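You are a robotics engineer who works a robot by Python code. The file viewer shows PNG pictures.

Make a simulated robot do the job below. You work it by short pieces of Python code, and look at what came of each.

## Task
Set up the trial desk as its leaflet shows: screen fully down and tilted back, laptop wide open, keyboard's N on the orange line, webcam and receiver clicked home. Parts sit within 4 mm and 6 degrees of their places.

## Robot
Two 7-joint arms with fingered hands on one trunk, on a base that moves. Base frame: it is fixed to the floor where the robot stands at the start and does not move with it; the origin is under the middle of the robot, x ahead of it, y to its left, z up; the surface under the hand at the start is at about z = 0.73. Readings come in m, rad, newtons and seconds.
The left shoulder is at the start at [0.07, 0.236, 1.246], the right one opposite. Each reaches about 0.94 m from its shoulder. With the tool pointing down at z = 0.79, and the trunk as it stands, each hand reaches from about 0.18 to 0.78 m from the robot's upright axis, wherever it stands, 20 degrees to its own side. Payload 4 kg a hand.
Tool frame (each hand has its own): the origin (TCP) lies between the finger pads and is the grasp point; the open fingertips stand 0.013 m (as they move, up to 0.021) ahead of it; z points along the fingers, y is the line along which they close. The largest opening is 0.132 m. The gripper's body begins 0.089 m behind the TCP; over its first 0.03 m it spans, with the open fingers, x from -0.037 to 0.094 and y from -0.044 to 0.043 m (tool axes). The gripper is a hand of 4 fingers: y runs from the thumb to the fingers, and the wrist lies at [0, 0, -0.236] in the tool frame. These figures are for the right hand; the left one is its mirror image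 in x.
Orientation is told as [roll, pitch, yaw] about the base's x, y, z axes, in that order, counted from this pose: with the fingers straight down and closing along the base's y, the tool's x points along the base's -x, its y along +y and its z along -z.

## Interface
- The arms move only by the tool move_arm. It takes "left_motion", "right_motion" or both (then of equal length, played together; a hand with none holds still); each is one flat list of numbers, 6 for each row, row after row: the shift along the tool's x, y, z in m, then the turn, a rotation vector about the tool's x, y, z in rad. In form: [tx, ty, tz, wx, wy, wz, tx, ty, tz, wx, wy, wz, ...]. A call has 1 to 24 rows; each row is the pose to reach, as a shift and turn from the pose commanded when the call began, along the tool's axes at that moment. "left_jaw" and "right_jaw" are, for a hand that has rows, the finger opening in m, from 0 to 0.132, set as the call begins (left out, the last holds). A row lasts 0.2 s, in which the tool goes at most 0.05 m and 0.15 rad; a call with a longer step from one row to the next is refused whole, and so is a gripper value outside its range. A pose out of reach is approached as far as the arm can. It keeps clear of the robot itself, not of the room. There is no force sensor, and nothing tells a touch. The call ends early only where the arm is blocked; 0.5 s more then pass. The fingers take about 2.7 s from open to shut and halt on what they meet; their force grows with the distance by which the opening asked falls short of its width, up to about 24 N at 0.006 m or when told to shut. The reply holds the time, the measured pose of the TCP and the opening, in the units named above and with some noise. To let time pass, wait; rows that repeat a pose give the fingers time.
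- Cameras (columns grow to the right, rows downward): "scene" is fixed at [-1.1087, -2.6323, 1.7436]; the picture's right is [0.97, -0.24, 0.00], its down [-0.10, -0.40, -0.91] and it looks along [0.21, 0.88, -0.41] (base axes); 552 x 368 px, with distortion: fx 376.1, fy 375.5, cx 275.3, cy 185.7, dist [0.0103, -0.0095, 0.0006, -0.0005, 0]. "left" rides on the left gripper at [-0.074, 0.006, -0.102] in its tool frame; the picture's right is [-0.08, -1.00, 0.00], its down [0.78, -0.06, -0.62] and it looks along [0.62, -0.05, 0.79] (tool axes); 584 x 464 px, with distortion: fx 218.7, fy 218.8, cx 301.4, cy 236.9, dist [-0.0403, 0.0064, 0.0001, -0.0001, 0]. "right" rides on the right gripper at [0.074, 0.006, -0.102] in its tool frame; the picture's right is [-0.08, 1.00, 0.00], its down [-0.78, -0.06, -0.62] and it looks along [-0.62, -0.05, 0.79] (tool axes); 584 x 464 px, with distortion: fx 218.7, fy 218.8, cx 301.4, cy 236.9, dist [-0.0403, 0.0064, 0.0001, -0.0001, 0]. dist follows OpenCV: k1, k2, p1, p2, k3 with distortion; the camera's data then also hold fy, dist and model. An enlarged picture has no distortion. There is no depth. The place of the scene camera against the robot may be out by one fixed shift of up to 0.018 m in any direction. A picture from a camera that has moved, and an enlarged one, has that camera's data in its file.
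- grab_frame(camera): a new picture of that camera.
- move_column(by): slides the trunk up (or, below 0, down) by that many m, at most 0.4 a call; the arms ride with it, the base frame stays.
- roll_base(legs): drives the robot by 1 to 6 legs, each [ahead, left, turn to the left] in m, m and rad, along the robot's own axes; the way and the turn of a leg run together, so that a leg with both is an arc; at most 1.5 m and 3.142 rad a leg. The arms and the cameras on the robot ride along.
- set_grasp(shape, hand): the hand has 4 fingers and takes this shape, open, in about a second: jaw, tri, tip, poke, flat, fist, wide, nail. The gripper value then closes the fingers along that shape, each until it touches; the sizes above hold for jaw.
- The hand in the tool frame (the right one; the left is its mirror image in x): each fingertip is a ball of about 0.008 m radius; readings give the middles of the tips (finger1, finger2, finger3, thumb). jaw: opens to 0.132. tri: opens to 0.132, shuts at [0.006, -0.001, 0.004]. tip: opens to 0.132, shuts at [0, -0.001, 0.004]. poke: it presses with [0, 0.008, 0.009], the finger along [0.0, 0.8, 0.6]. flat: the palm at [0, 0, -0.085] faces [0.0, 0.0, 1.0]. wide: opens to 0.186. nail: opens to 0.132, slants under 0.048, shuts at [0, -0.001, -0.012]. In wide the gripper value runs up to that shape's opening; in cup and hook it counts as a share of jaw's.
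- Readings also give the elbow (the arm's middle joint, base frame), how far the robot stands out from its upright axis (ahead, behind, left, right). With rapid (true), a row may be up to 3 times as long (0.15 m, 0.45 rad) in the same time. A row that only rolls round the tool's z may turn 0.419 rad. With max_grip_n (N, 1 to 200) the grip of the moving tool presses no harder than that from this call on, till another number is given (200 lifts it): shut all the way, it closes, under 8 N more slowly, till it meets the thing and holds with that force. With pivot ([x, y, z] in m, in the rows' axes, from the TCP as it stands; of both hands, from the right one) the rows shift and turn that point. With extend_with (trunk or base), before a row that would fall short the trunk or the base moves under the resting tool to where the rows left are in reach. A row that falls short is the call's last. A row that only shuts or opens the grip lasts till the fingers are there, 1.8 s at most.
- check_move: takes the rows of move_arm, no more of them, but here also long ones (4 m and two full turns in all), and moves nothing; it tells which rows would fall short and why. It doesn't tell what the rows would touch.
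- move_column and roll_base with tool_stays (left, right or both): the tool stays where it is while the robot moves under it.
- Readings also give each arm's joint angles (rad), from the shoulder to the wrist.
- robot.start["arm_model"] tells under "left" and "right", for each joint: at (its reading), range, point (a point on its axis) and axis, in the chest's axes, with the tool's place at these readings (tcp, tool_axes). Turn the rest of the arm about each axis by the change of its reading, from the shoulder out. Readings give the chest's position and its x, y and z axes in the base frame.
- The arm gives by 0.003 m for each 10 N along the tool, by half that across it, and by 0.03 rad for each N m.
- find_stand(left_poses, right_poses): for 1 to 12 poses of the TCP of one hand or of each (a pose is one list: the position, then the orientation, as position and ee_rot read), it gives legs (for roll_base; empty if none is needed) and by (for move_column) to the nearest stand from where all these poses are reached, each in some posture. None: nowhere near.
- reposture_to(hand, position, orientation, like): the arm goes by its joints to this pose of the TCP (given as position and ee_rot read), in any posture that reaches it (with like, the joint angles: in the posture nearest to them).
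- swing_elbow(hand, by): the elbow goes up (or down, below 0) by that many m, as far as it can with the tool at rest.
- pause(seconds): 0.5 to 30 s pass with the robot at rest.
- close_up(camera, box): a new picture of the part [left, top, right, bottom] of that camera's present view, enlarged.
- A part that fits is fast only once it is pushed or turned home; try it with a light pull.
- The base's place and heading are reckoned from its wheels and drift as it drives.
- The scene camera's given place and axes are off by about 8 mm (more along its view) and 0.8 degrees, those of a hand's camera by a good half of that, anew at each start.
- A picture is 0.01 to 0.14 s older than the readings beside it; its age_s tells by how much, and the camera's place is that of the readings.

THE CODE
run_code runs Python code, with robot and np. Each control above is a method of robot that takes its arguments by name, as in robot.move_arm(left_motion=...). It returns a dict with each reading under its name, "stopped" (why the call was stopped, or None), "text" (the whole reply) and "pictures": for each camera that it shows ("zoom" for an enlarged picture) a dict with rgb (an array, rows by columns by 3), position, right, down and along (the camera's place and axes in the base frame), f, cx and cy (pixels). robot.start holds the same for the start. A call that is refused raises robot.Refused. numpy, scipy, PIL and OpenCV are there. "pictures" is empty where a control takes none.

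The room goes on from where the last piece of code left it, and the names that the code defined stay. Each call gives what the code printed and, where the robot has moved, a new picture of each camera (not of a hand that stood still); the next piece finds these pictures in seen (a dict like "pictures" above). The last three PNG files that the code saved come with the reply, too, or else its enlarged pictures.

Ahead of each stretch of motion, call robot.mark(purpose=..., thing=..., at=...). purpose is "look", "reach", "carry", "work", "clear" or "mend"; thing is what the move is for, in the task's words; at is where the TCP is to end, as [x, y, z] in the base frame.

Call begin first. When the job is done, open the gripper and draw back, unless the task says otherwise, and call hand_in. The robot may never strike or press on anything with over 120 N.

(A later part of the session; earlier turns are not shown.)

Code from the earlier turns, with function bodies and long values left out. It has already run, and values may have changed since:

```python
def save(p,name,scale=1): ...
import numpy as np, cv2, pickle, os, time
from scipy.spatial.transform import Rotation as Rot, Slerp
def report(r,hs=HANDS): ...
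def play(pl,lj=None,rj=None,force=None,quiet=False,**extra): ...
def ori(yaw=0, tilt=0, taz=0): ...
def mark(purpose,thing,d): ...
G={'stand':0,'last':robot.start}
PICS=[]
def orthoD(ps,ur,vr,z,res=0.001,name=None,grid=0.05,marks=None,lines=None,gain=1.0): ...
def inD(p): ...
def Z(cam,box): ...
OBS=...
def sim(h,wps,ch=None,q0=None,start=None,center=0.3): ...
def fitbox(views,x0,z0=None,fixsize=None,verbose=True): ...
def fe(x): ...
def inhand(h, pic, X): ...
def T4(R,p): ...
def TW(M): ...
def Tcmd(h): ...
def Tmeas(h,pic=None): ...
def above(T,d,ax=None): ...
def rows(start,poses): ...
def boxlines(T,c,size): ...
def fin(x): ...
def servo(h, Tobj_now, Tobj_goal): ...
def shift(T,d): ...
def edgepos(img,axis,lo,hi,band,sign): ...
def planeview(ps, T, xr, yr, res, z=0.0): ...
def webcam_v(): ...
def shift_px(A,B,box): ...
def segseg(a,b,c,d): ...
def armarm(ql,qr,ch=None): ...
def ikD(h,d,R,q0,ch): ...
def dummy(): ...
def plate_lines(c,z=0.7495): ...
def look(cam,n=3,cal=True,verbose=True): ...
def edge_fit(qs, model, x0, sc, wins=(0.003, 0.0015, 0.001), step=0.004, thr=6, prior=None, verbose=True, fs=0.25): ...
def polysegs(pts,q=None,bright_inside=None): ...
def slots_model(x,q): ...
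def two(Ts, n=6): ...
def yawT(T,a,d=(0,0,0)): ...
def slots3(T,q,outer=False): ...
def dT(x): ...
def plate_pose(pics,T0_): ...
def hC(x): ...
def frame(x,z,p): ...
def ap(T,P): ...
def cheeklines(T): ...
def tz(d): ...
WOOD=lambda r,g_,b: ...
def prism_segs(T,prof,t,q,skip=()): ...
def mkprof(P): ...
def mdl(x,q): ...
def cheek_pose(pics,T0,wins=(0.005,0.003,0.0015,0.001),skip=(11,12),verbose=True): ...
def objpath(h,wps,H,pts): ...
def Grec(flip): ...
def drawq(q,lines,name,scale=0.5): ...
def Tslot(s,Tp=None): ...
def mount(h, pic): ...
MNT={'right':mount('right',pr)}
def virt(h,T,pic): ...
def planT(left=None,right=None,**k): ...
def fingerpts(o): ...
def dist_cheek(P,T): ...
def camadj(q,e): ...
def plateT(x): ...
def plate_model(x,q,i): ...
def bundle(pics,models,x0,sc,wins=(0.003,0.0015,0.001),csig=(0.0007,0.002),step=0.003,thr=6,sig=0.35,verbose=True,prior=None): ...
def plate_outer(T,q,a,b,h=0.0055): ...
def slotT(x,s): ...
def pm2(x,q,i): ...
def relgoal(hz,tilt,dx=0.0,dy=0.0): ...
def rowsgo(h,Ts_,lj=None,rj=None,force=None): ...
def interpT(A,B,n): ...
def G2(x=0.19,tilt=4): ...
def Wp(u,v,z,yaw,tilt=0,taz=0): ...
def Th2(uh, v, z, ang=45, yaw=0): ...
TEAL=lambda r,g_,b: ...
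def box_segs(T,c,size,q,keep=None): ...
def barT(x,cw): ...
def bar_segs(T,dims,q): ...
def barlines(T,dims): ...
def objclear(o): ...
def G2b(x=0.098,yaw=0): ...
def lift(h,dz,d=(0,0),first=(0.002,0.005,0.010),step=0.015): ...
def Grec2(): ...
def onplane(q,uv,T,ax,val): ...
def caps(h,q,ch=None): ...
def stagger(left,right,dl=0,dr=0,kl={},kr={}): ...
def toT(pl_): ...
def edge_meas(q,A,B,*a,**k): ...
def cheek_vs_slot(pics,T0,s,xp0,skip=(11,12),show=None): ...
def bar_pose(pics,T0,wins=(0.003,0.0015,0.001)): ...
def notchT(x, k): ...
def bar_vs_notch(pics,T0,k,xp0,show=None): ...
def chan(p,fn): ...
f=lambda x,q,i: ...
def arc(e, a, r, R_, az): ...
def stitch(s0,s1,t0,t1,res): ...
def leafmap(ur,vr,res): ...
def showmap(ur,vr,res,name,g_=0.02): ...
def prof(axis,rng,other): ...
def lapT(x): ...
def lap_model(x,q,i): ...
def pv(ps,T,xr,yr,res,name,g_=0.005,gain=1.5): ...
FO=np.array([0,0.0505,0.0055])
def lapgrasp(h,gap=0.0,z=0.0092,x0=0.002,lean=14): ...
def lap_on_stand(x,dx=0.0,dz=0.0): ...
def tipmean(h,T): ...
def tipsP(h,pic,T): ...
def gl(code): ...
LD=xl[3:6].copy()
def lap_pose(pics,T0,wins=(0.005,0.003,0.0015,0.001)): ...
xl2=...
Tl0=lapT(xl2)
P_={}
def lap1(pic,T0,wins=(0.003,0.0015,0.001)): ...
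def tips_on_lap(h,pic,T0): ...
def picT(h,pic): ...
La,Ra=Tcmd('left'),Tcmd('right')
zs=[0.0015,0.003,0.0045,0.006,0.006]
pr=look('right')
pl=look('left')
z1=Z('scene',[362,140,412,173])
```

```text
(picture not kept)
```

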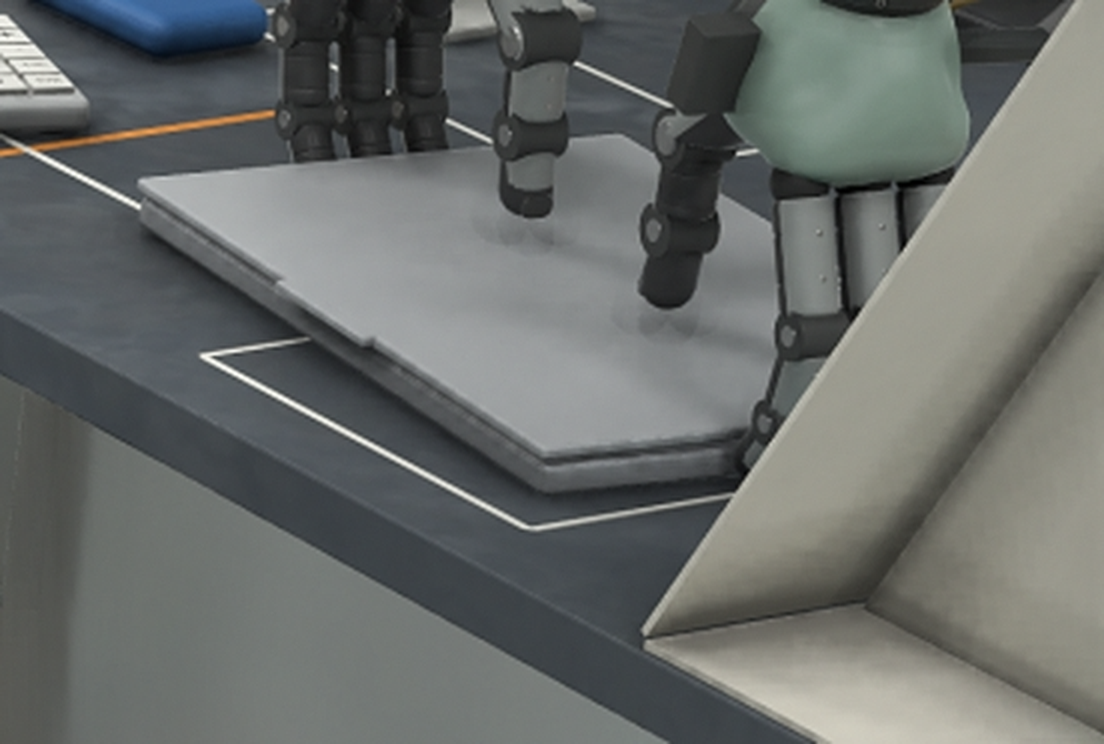

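```python
La,Ra=Tcmd('left'),Tcmd('right')
zs=[0.002,0.004,0.006,0.008,0.008]
play(dict(left=[TW(shift(La,(0,0,z))) for z in zs],right=[TW(shift(Ra,(0,0,z))) for z in zs]))
pr=look('right'); pl=look('left')
for p,h in ((pr,'right'),(pl,'left')):
    p['_tips']=np.array(p['tips']); tips_on_lap(h,p,shift(Tl0,(0,0,0.009))); print(np.round(p['_tips'][:3].mean(0),4))
z1=Z('scene',[362,140,412,173]); save(z1,'a.png',2)
```

```text
left t=400.3 desk=[ 0.3802 -0.1265  0.7676] err_mm=[-0.   8.2 -3.3] err_mrad=[11.  3. -2.] grip=0.0851 j=[ 1.2   0.54 -2.15  1.7  -0.63 -0.27 -2.24] elbow=[0.35 0.16 1.26]
right t=400.3 desk=[ 0.3533 -0.321   0.7649] err_mm=[-1.1 -6.1 -3.7] err_mrad=[-9. -3.  2.] grip=0.0848 j=[ 1.16  0.54 -2.17  1.79 -0.57 -0.44 -1.96] elbow=[ 0.35 -0.62  1.24]
pic 124 right n 8 ['orange', 'padu0', 'padv0'] e [ 0.7 -1.  -0.1  0.7  0.2 -0.6] stand [226.2   2.    2.2] z 0.7310
pic 125 left n 7 ['holdu0', 'kb', 'orange'] e [ 0.2 -0.6 -0.6  1.4  0.3  0. ] stand [226.2   1.9   2.1] z 0.7310
right laptop [ 0.3644 -0.2235  0.7392] [ 0.36 -0.27 -7.68] fingers [ 0.0028 -0.1466  0.0116] thumb [ 0.0035 -0.0472  0.0361]
[0.     0.0505 0.0051]
left laptop [ 0.3645 -0.2239  0.7392] [ 0.34 -0.22 -7.6 ] fingers [0.0006 0.1454 0.0114] thumb [0.0015 0.046  0.0364]
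[0.0003 0.0501 0.0049]
at 400 s; pictures: scene, right, left, z.png, a.png
```

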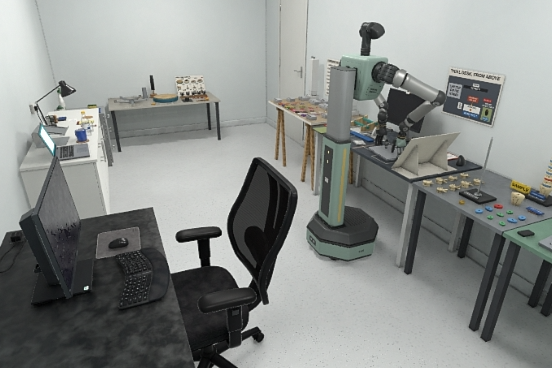

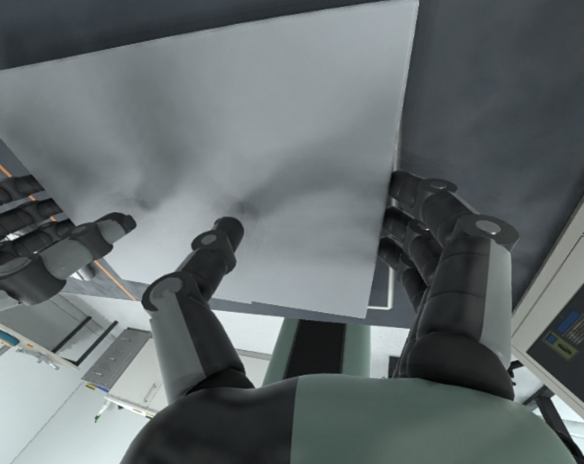

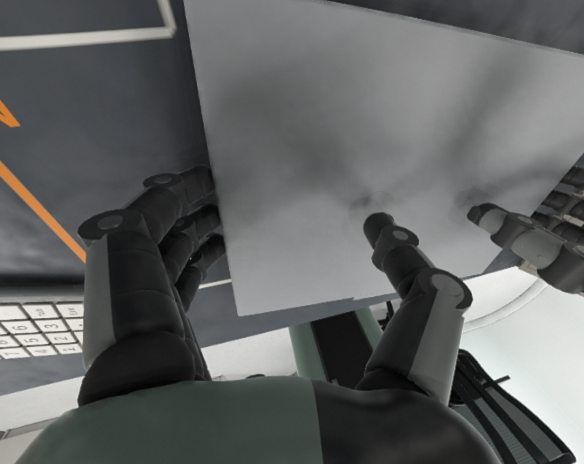

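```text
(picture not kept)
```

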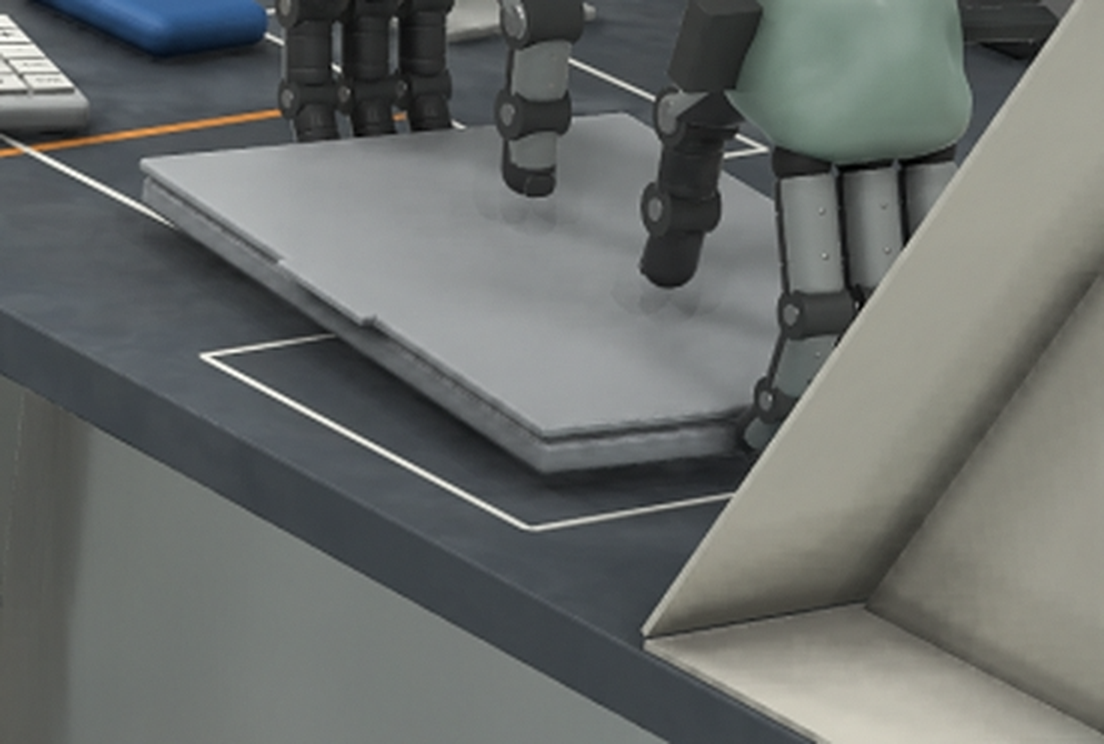

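```python
r=robot.pause(seconds=3); G['last']=r; report(r)
pr=look('right'); pl=look('left')
for p,h in ((pr,'right'),(pl,'left')):
    p['_tips']=np.array(p['tips']); tips_on_lap(h,p,shift(Tl0,(0,0,0.009))); print(np.round(p['_tips'][:3].mean(0),4))
```

```text
left t=403.3 desk=[ 0.3802 -0.1274  0.7694] err_mm=[ 0.1  7.2 -1.5] err_mrad=[14.  1.  0.] grip=0.0839 j=[ 1.2   0.54 -2.15  1.71 -0.64 -0.28 -2.24] elbow=[0.35 0.16 1.26]
right t=403.3 desk=[ 0.355  -0.321   0.7669] err_mm=[ 0.5 -5.8 -1.7] err_mrad=[-11.  -3.   2.] grip=0.0849 j=[ 1.16  0.54 -2.16  1.79 -0.58 -0.43 -1.96] elbow=[ 0.35 -0.62  1.25]
pic 126 right n 9 ['orange', 'padu0', 'padv0'] e [-0.3  0.3 -0.  -0.4 -0.1  0.3] stand [226.2   1.9   2.1] z 0.7311
pic 127 left n 7 ['holdu0', 'kb', 'orange'] e [ 0.1 -0.7 -0.3  0.8  0.2 -0.5] stand [226.2   1.9   2.1] z 0.7311
right laptop [ 0.3635 -0.2229  0.7362] [ 0.5   0.4  -7.48] fingers [ 0.0033 -0.1465  0.0161] thumb [ 0.0039 -0.0469  0.0402]
[0.0001 0.0506 0.005 ]
left laptop [ 0.3632 -0.2246  0.7387] [-1.32 -0.61 -7.76] fingers [0.0018 0.1453 0.0182] thumb [0.0032 0.0455 0.04  ]
[0.0005 0.0499 0.0052]
at 403 s; pictures: scene, z.png
```

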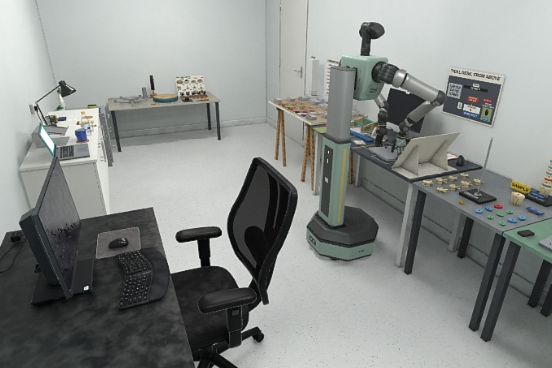

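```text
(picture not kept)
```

```python
z1=Z('scene',[362,140,412,173]); save(z1,'a.png',2)
save(pr,'b.png',0.6); save(pl,'c.png',0.6)
```

```text
at 403 s; pictures: a.png, b.png, c.png
```

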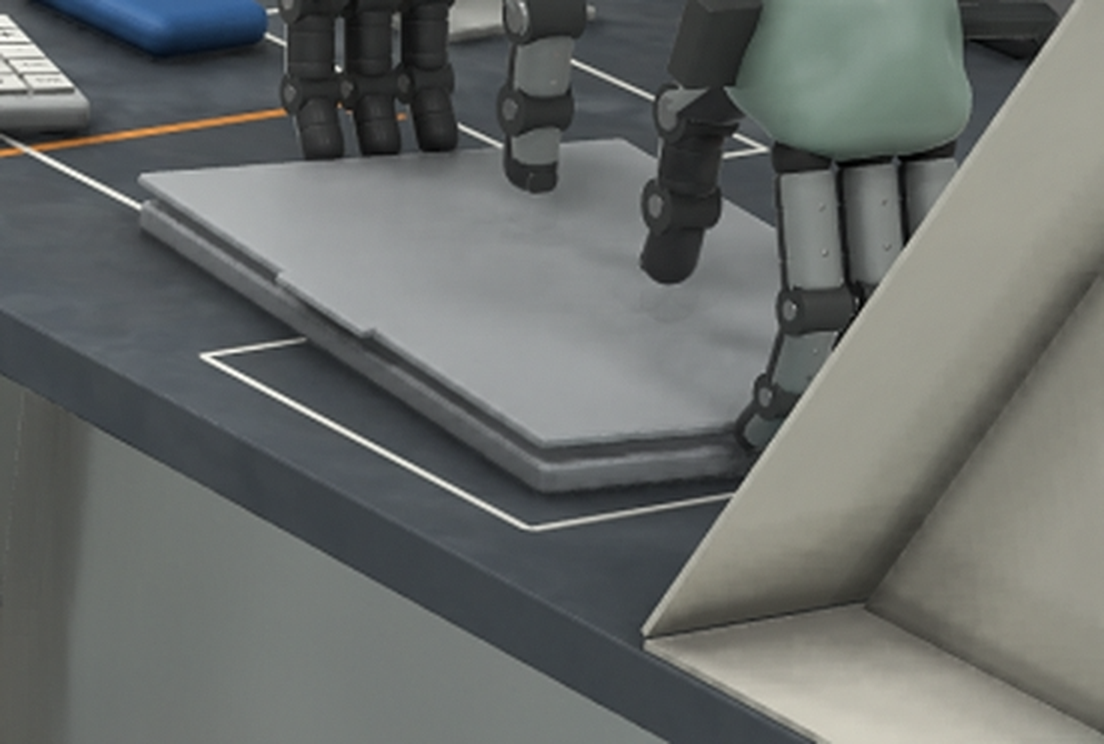

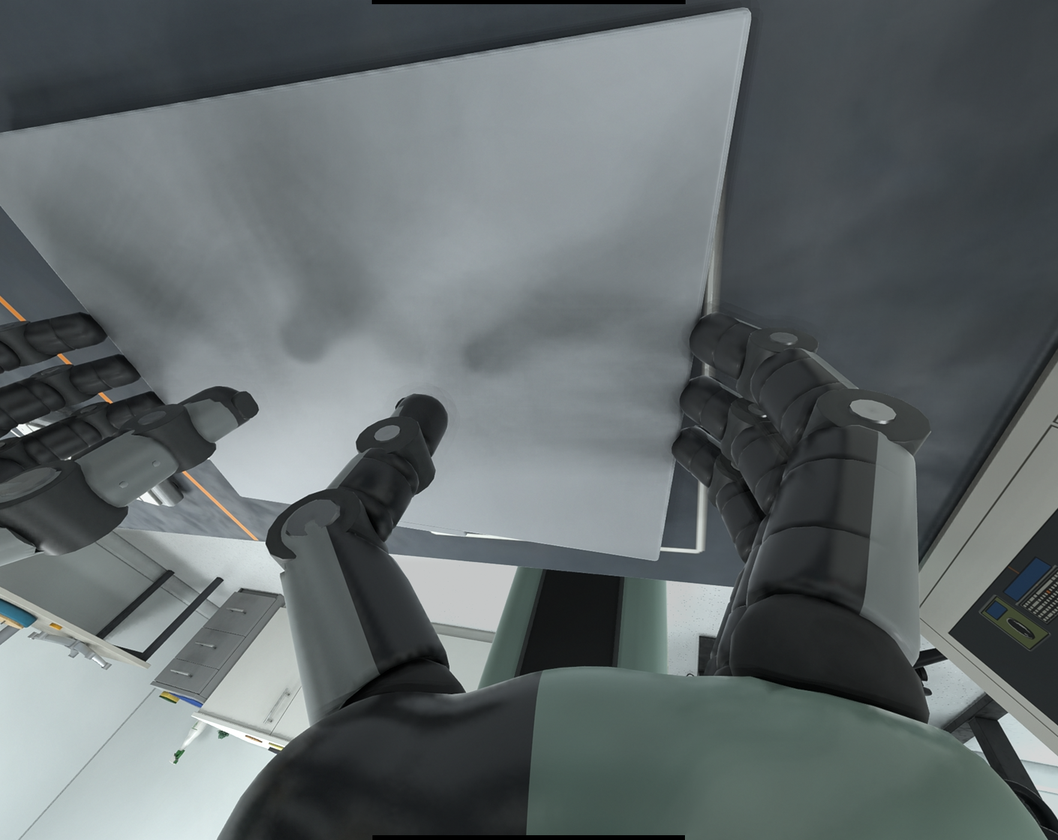

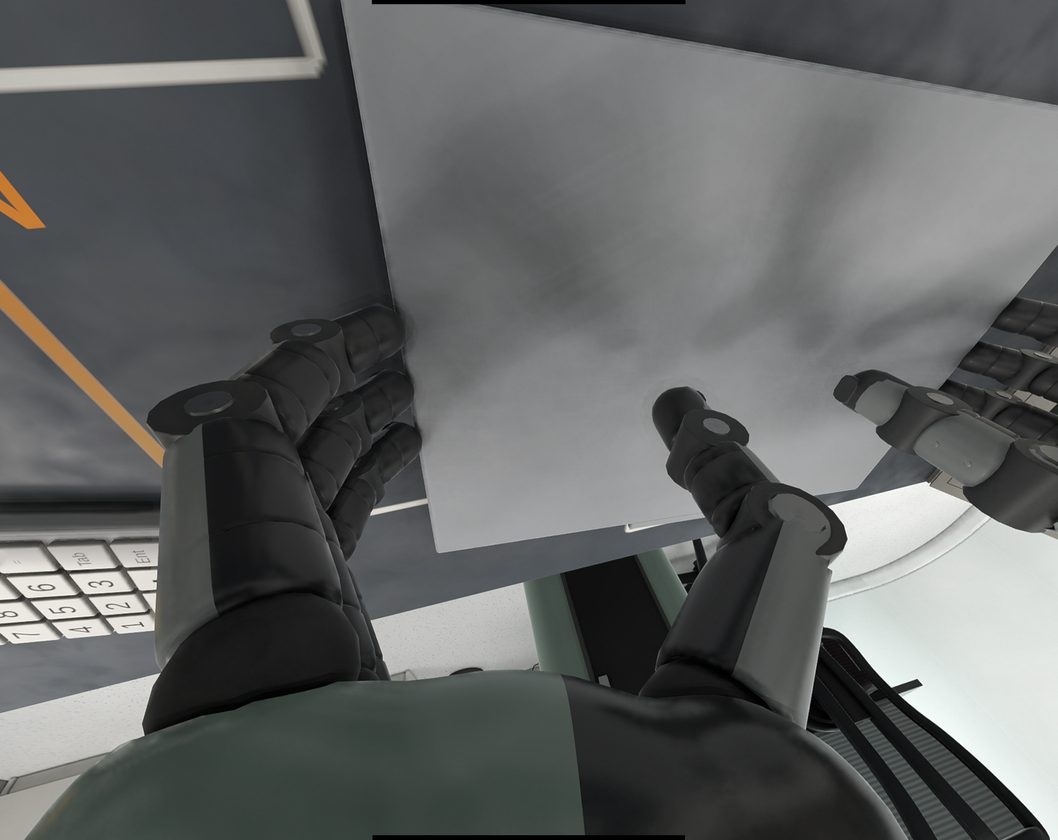

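```python
FC=np.array([0,0.0503,0.0052])
def lapg(h,lean,y,z,x0=0.002):
    s=1 if h=='left' else -1; R_=ori(0,lean,270) if s==1 else ori(180,lean,90)
    return T4(R_,np.array([x0,s*y,z])-R_@FC)
La,Ra=Tcmd('left'),Tcmd('right'); ey=Tl0[:3,1]
seq=[(0,-0.004),(0,-0.008),(0.003,-0.010),(0.008,-0.0105),(0.016,-0.011),(0.017,-0.012)]
play(dict(left=[TW(shift(La,ey*a+[0,0,z])) for a,z in seq],right=[TW(shift(Ra,-ey*a+[0,0,z])) for a,z in seq]))
pr=look('right'); pl=look('left')
xl2,E=bundle([pr,pl],[(lambda x,q,i: lap_model(np.r_[x,LD],q,i),None)],xl2[:3],[0.001,0.001,0.005],wins=(0.005,0.002,0.001))
Tl0=lapT(xl2)
for p,h in ((pr,'right'),(pl,'left')):
    p['_tips']=np.array(p['tips']); tips_on_lap(h,p,Tl0); print('cmd',np.round(ap(np.linalg.inv(Tl0)@Tcmd(h),FC),4))
for lean in (40,50):
    qq={h:sim(h,[TW(Tl0@lapg(h,lean,0.136,0.018))]) for h in ('left','right')}
```

```text
left t=405.0 desk=[ 0.381  -0.1161  0.7589] err_mm=[-0.1  1.5  0. ] err_mrad=[ 0.  0. -2.] grip=0.0810 j=[ 1.18  0.56 -2.16  1.68 -0.6  -0.25 -2.29] elbow=[0.35 0.17 1.25]
right t=405.0 desk=[ 0.3535 -0.3308  0.7583] err_mm=[-0.4  1.3  1.7] err_mrad=[-3. -1.  1.] grip=0.0818 j=[ 1.14  0.56 -2.18  1.77 -0.54 -0.42 -2.  ] elbow=[ 0.34 -0.63  1.24]
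pic 128 right n 13 ['kb', 'orange', 'padu0', 'padv0'] e [-0.5 -1.3  0.3 -0.1  0.8 -0.4] stand [226.2   1.9   2.1] z 0.7311
pic 129 left n 8 ['holdu0', 'kb', 'orange', 'padu0'] e [ 0.2 -0.3 -0.1  0.   0.1 -0.4] stand [226.2   1.9   2.1] z 0.7311
 x [0.36438, -0.22376, -0.13246]
 sd [0.00051, 0.00051, 0.00135]
 cams [[0.1, -0.0, 0.1, -0.2, 0.3, 0.3], [-0.1, 0.0, -0.0, 0.6, 0.1, -0.6]] n 423 med 0.04
right laptop [ 0.3643 -0.2237  0.7304] [ 0.01 -0.02 -7.61] fingers [ 0.0032 -0.1541  0.011 ] thumb [ 0.004  -0.0562  0.0369]
cmd [ 0.0037 -0.1564  0.0089]
left laptop [ 0.3646 -0.2239  0.7306] [-0.04 -0.01 -7.55] fingers [0.0016 0.154  0.0118] thumb [0.0018 0.0551 0.0383]
cmd [0.0022 0.155  0.0112]
  worst 0.0000 minmargin 0.36 [ 0.94  0.81 -1.87  1.59 -0.45  0.18 -2.65] elbow [0.28 0.23 1.23] j5 [0.4  0.07 1.03]
  clearance {'desk': (0.105, 'cam')}
  worst 0.0000 minmargin 0.46 [ 0.73  0.89 -1.73  1.76 -0.31 -0.08 -2.54] elbow [ 0.23 -0.72  1.2 ] j5 [ 0.33 -0.53  1.02]
  clearance {'leaflet': (0.045, 'fore'), 'desk': (0.103, 'cam')}
  worst 0.0000 minmargin 0.33 [ 0.93  0.82 -1.93  1.49 -0.32  0.43 -2.67] elbow [0.27 0.24 1.22] j5 [0.39 0.1  1.01]
  clearance {'desk': (0.097, 'hand')}
  worst 0.0000 minmargin 0.41 [ 0.7   0.93 -1.76  1.69 -0.16  0.16 -2.59] elbow [ 0.21 -0.73  1.2 ] j5 [ 0.31 -0.56  1.  ]
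  clearance {'leaflet': (0.011, 'fore'), 'desk': (0.097, 'hand')}
at 405 s; pictures: scene, right, left, z.png
```

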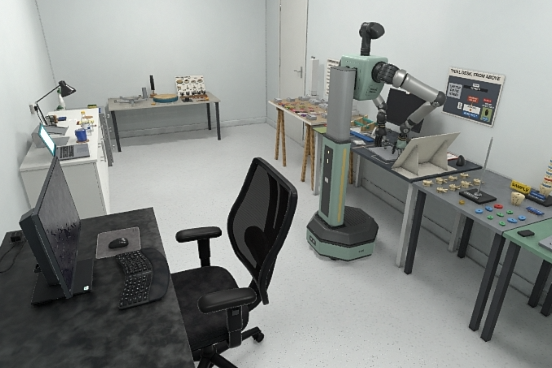

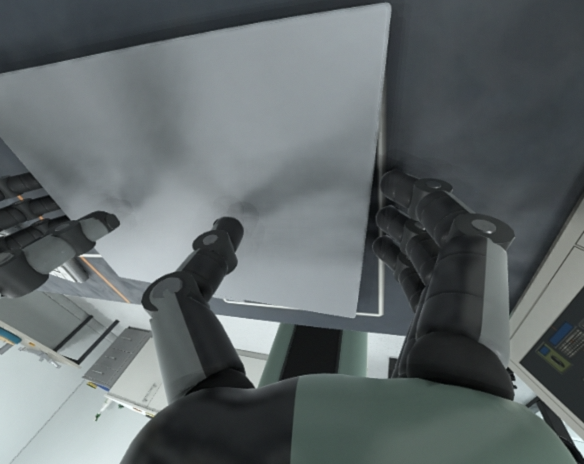

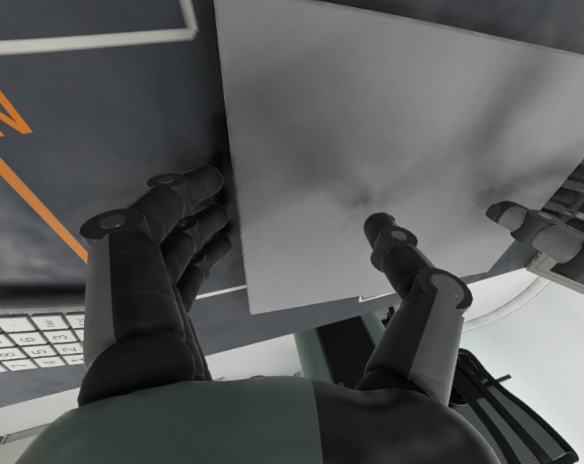

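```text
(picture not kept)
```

```python
import inspect
print(FC,FO,LD)
print({k:(v if k!='text' and k!='pictures' else '') for k,v in G['last'].items()})
pL=look('left'); pR=look('right')
from PIL import Image
a=robot.grab_frame(camera='scene')['pictures']['scene']['rgb']
Image.fromarray(a).resize((1104,736)).save('s.png')
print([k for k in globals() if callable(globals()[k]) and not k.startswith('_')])
```

```text
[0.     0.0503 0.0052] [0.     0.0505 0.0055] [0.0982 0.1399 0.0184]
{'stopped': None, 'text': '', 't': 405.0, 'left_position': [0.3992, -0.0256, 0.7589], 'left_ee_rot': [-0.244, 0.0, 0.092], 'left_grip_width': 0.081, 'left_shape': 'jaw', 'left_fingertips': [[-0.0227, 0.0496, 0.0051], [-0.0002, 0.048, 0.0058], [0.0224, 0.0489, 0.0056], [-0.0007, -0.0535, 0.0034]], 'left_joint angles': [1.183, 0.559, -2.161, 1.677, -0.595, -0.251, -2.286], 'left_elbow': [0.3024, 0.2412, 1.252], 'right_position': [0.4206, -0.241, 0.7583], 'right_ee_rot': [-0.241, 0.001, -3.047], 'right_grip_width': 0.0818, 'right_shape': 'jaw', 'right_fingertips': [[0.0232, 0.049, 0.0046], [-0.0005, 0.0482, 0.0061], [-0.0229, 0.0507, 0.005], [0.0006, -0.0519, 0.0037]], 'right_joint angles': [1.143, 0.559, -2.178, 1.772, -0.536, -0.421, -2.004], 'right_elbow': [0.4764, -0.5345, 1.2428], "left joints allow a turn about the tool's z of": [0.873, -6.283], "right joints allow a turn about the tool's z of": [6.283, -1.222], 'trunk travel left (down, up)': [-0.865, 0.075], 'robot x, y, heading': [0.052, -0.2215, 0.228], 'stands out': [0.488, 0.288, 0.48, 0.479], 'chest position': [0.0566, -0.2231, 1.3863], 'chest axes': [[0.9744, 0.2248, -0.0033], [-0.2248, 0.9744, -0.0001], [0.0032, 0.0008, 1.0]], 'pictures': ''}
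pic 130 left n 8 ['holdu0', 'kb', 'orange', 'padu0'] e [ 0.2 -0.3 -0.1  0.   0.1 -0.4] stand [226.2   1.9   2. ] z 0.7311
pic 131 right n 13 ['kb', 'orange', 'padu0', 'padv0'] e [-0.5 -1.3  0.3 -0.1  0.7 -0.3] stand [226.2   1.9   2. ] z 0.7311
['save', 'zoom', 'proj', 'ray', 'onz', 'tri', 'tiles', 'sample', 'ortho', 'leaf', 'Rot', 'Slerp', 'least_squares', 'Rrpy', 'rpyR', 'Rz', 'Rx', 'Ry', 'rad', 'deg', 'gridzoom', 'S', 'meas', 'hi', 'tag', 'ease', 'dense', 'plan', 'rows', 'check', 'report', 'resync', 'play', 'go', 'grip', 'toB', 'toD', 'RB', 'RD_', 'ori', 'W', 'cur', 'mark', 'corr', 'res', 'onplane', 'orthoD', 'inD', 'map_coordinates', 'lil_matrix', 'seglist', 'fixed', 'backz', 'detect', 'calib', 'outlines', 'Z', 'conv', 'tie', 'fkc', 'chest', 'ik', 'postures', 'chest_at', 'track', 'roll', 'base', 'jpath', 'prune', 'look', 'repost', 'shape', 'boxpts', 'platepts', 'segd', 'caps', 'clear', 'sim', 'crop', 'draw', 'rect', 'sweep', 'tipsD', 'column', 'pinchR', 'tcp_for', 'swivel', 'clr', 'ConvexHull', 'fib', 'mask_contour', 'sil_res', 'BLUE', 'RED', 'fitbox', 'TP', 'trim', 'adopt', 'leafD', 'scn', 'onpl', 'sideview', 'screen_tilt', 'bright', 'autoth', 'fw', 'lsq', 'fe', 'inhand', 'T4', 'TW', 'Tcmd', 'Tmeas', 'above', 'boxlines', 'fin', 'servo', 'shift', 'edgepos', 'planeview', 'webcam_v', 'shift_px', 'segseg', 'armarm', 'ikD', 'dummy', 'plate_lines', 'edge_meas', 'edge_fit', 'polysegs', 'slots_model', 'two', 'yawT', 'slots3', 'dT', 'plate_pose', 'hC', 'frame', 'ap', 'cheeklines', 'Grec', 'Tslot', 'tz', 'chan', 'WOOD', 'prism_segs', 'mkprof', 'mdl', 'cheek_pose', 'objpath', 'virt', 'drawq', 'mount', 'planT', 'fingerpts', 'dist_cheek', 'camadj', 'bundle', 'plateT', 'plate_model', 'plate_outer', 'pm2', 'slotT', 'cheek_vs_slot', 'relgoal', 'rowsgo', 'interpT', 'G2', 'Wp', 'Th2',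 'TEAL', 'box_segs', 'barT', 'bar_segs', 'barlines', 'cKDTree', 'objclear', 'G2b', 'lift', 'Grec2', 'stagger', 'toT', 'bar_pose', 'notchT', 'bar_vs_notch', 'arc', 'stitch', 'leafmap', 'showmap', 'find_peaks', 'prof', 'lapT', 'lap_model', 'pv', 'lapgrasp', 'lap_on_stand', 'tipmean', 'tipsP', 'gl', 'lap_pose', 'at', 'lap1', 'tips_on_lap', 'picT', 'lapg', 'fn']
at 405 s; pictures: z.png, s.png
```

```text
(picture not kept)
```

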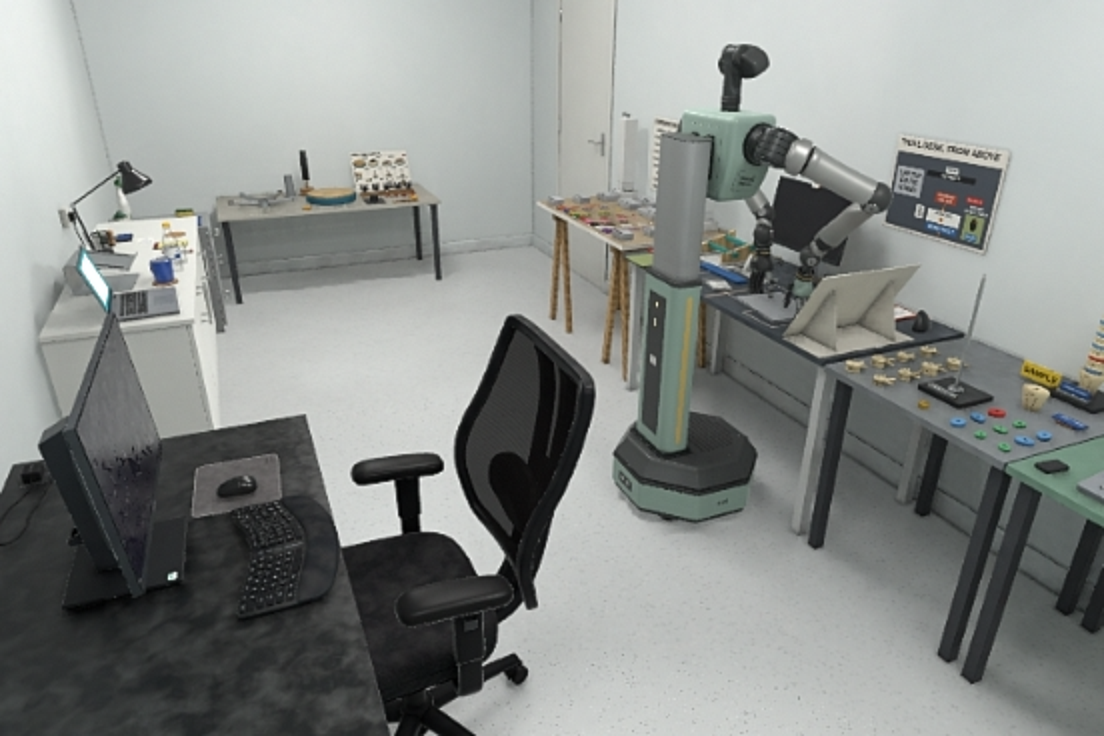

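```python
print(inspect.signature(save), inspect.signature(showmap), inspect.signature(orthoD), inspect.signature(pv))
Image.fromarray(np.asarray(pL['rgb']).astype(np.uint8)).save('l.png'); Image.fromarray(np.asarray(pR['rgb']).astype(np.uint8)).save('r.png')
print(pL['rgb'].shape)
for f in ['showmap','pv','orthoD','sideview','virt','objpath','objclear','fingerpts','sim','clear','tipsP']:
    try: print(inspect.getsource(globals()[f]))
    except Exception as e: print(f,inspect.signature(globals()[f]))
print(OBS.keys() if isinstance(OBS,dict) else OBS)
```

```text
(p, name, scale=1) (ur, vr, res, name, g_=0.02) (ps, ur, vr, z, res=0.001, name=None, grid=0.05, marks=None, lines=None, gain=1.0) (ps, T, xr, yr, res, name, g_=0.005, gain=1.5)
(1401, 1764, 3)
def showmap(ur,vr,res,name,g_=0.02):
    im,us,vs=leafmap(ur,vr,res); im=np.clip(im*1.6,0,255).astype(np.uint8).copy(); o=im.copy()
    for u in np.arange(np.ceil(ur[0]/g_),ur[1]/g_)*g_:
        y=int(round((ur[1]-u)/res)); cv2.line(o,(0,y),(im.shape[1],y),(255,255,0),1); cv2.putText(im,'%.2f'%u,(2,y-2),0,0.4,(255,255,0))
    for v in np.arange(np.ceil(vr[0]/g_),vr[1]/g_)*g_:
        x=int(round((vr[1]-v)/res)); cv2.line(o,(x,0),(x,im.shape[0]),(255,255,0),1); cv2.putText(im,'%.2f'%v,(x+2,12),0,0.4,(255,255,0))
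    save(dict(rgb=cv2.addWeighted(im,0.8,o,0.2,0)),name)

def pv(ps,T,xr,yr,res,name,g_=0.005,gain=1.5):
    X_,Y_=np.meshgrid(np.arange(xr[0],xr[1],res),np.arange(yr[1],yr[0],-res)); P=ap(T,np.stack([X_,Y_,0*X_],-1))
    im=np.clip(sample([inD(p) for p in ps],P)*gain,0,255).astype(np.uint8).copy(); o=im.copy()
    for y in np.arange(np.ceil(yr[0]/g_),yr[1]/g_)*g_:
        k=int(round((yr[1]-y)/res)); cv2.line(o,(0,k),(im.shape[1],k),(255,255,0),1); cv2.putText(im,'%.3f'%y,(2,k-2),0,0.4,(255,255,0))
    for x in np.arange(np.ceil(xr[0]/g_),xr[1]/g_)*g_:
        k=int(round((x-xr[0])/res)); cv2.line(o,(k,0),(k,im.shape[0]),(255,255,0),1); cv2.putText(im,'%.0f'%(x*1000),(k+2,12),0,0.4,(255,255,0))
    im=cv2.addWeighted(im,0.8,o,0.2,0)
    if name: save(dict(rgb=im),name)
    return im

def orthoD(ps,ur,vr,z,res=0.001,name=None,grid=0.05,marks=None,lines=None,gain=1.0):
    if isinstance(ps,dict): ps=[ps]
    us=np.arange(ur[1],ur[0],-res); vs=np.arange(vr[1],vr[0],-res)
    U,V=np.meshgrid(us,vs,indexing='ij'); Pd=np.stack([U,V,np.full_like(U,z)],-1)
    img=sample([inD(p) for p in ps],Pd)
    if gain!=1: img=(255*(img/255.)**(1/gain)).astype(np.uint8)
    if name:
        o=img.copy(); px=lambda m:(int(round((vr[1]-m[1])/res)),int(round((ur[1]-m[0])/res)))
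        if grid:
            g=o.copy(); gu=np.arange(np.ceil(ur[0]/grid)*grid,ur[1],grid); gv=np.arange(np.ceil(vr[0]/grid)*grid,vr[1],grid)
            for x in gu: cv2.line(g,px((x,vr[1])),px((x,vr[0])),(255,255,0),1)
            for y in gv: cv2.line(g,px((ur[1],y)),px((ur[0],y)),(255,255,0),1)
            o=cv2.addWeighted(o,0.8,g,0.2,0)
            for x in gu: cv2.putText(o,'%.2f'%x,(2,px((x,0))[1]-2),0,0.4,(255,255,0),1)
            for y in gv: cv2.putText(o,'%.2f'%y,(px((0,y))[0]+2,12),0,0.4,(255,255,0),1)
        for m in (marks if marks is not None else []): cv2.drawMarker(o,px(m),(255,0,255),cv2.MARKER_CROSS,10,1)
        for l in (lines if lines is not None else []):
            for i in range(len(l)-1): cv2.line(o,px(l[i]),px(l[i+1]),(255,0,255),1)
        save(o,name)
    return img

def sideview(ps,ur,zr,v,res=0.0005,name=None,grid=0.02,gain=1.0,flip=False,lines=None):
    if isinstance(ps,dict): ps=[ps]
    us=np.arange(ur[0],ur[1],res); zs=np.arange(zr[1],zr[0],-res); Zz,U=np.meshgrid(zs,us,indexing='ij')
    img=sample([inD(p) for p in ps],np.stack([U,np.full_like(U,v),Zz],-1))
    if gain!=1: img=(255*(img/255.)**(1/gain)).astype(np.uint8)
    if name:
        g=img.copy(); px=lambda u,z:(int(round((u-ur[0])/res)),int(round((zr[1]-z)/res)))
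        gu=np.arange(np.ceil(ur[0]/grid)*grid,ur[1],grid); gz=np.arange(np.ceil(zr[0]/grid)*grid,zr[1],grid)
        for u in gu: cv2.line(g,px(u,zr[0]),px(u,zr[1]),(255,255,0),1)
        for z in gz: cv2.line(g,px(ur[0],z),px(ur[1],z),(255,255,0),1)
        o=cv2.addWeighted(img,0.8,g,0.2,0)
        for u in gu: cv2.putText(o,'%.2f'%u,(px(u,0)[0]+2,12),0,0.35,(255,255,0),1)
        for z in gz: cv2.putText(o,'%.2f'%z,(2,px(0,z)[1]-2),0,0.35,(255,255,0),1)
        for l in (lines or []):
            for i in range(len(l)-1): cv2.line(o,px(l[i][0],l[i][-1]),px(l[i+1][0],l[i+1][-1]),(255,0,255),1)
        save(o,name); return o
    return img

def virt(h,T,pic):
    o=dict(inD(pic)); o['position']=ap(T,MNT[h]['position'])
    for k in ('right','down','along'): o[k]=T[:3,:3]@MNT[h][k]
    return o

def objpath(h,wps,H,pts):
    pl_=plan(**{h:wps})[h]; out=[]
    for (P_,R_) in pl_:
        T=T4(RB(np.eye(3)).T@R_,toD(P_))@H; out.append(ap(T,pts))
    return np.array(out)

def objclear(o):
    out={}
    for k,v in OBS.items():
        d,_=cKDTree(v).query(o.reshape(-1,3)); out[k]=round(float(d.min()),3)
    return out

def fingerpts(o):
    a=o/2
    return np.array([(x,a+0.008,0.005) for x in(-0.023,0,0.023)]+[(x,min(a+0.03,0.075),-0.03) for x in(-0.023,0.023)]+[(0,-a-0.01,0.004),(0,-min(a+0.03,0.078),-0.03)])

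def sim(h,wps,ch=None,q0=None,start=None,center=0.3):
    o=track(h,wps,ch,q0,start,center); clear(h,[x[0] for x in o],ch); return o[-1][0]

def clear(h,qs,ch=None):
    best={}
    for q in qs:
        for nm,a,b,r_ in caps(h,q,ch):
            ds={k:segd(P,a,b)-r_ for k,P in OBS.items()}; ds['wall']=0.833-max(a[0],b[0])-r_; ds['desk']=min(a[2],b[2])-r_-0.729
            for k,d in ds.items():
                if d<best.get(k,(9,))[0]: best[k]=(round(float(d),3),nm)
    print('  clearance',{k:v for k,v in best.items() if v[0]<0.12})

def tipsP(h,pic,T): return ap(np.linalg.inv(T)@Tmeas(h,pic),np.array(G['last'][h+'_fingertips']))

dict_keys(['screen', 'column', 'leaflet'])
at 405 s; pictures: l.png, r.png
```

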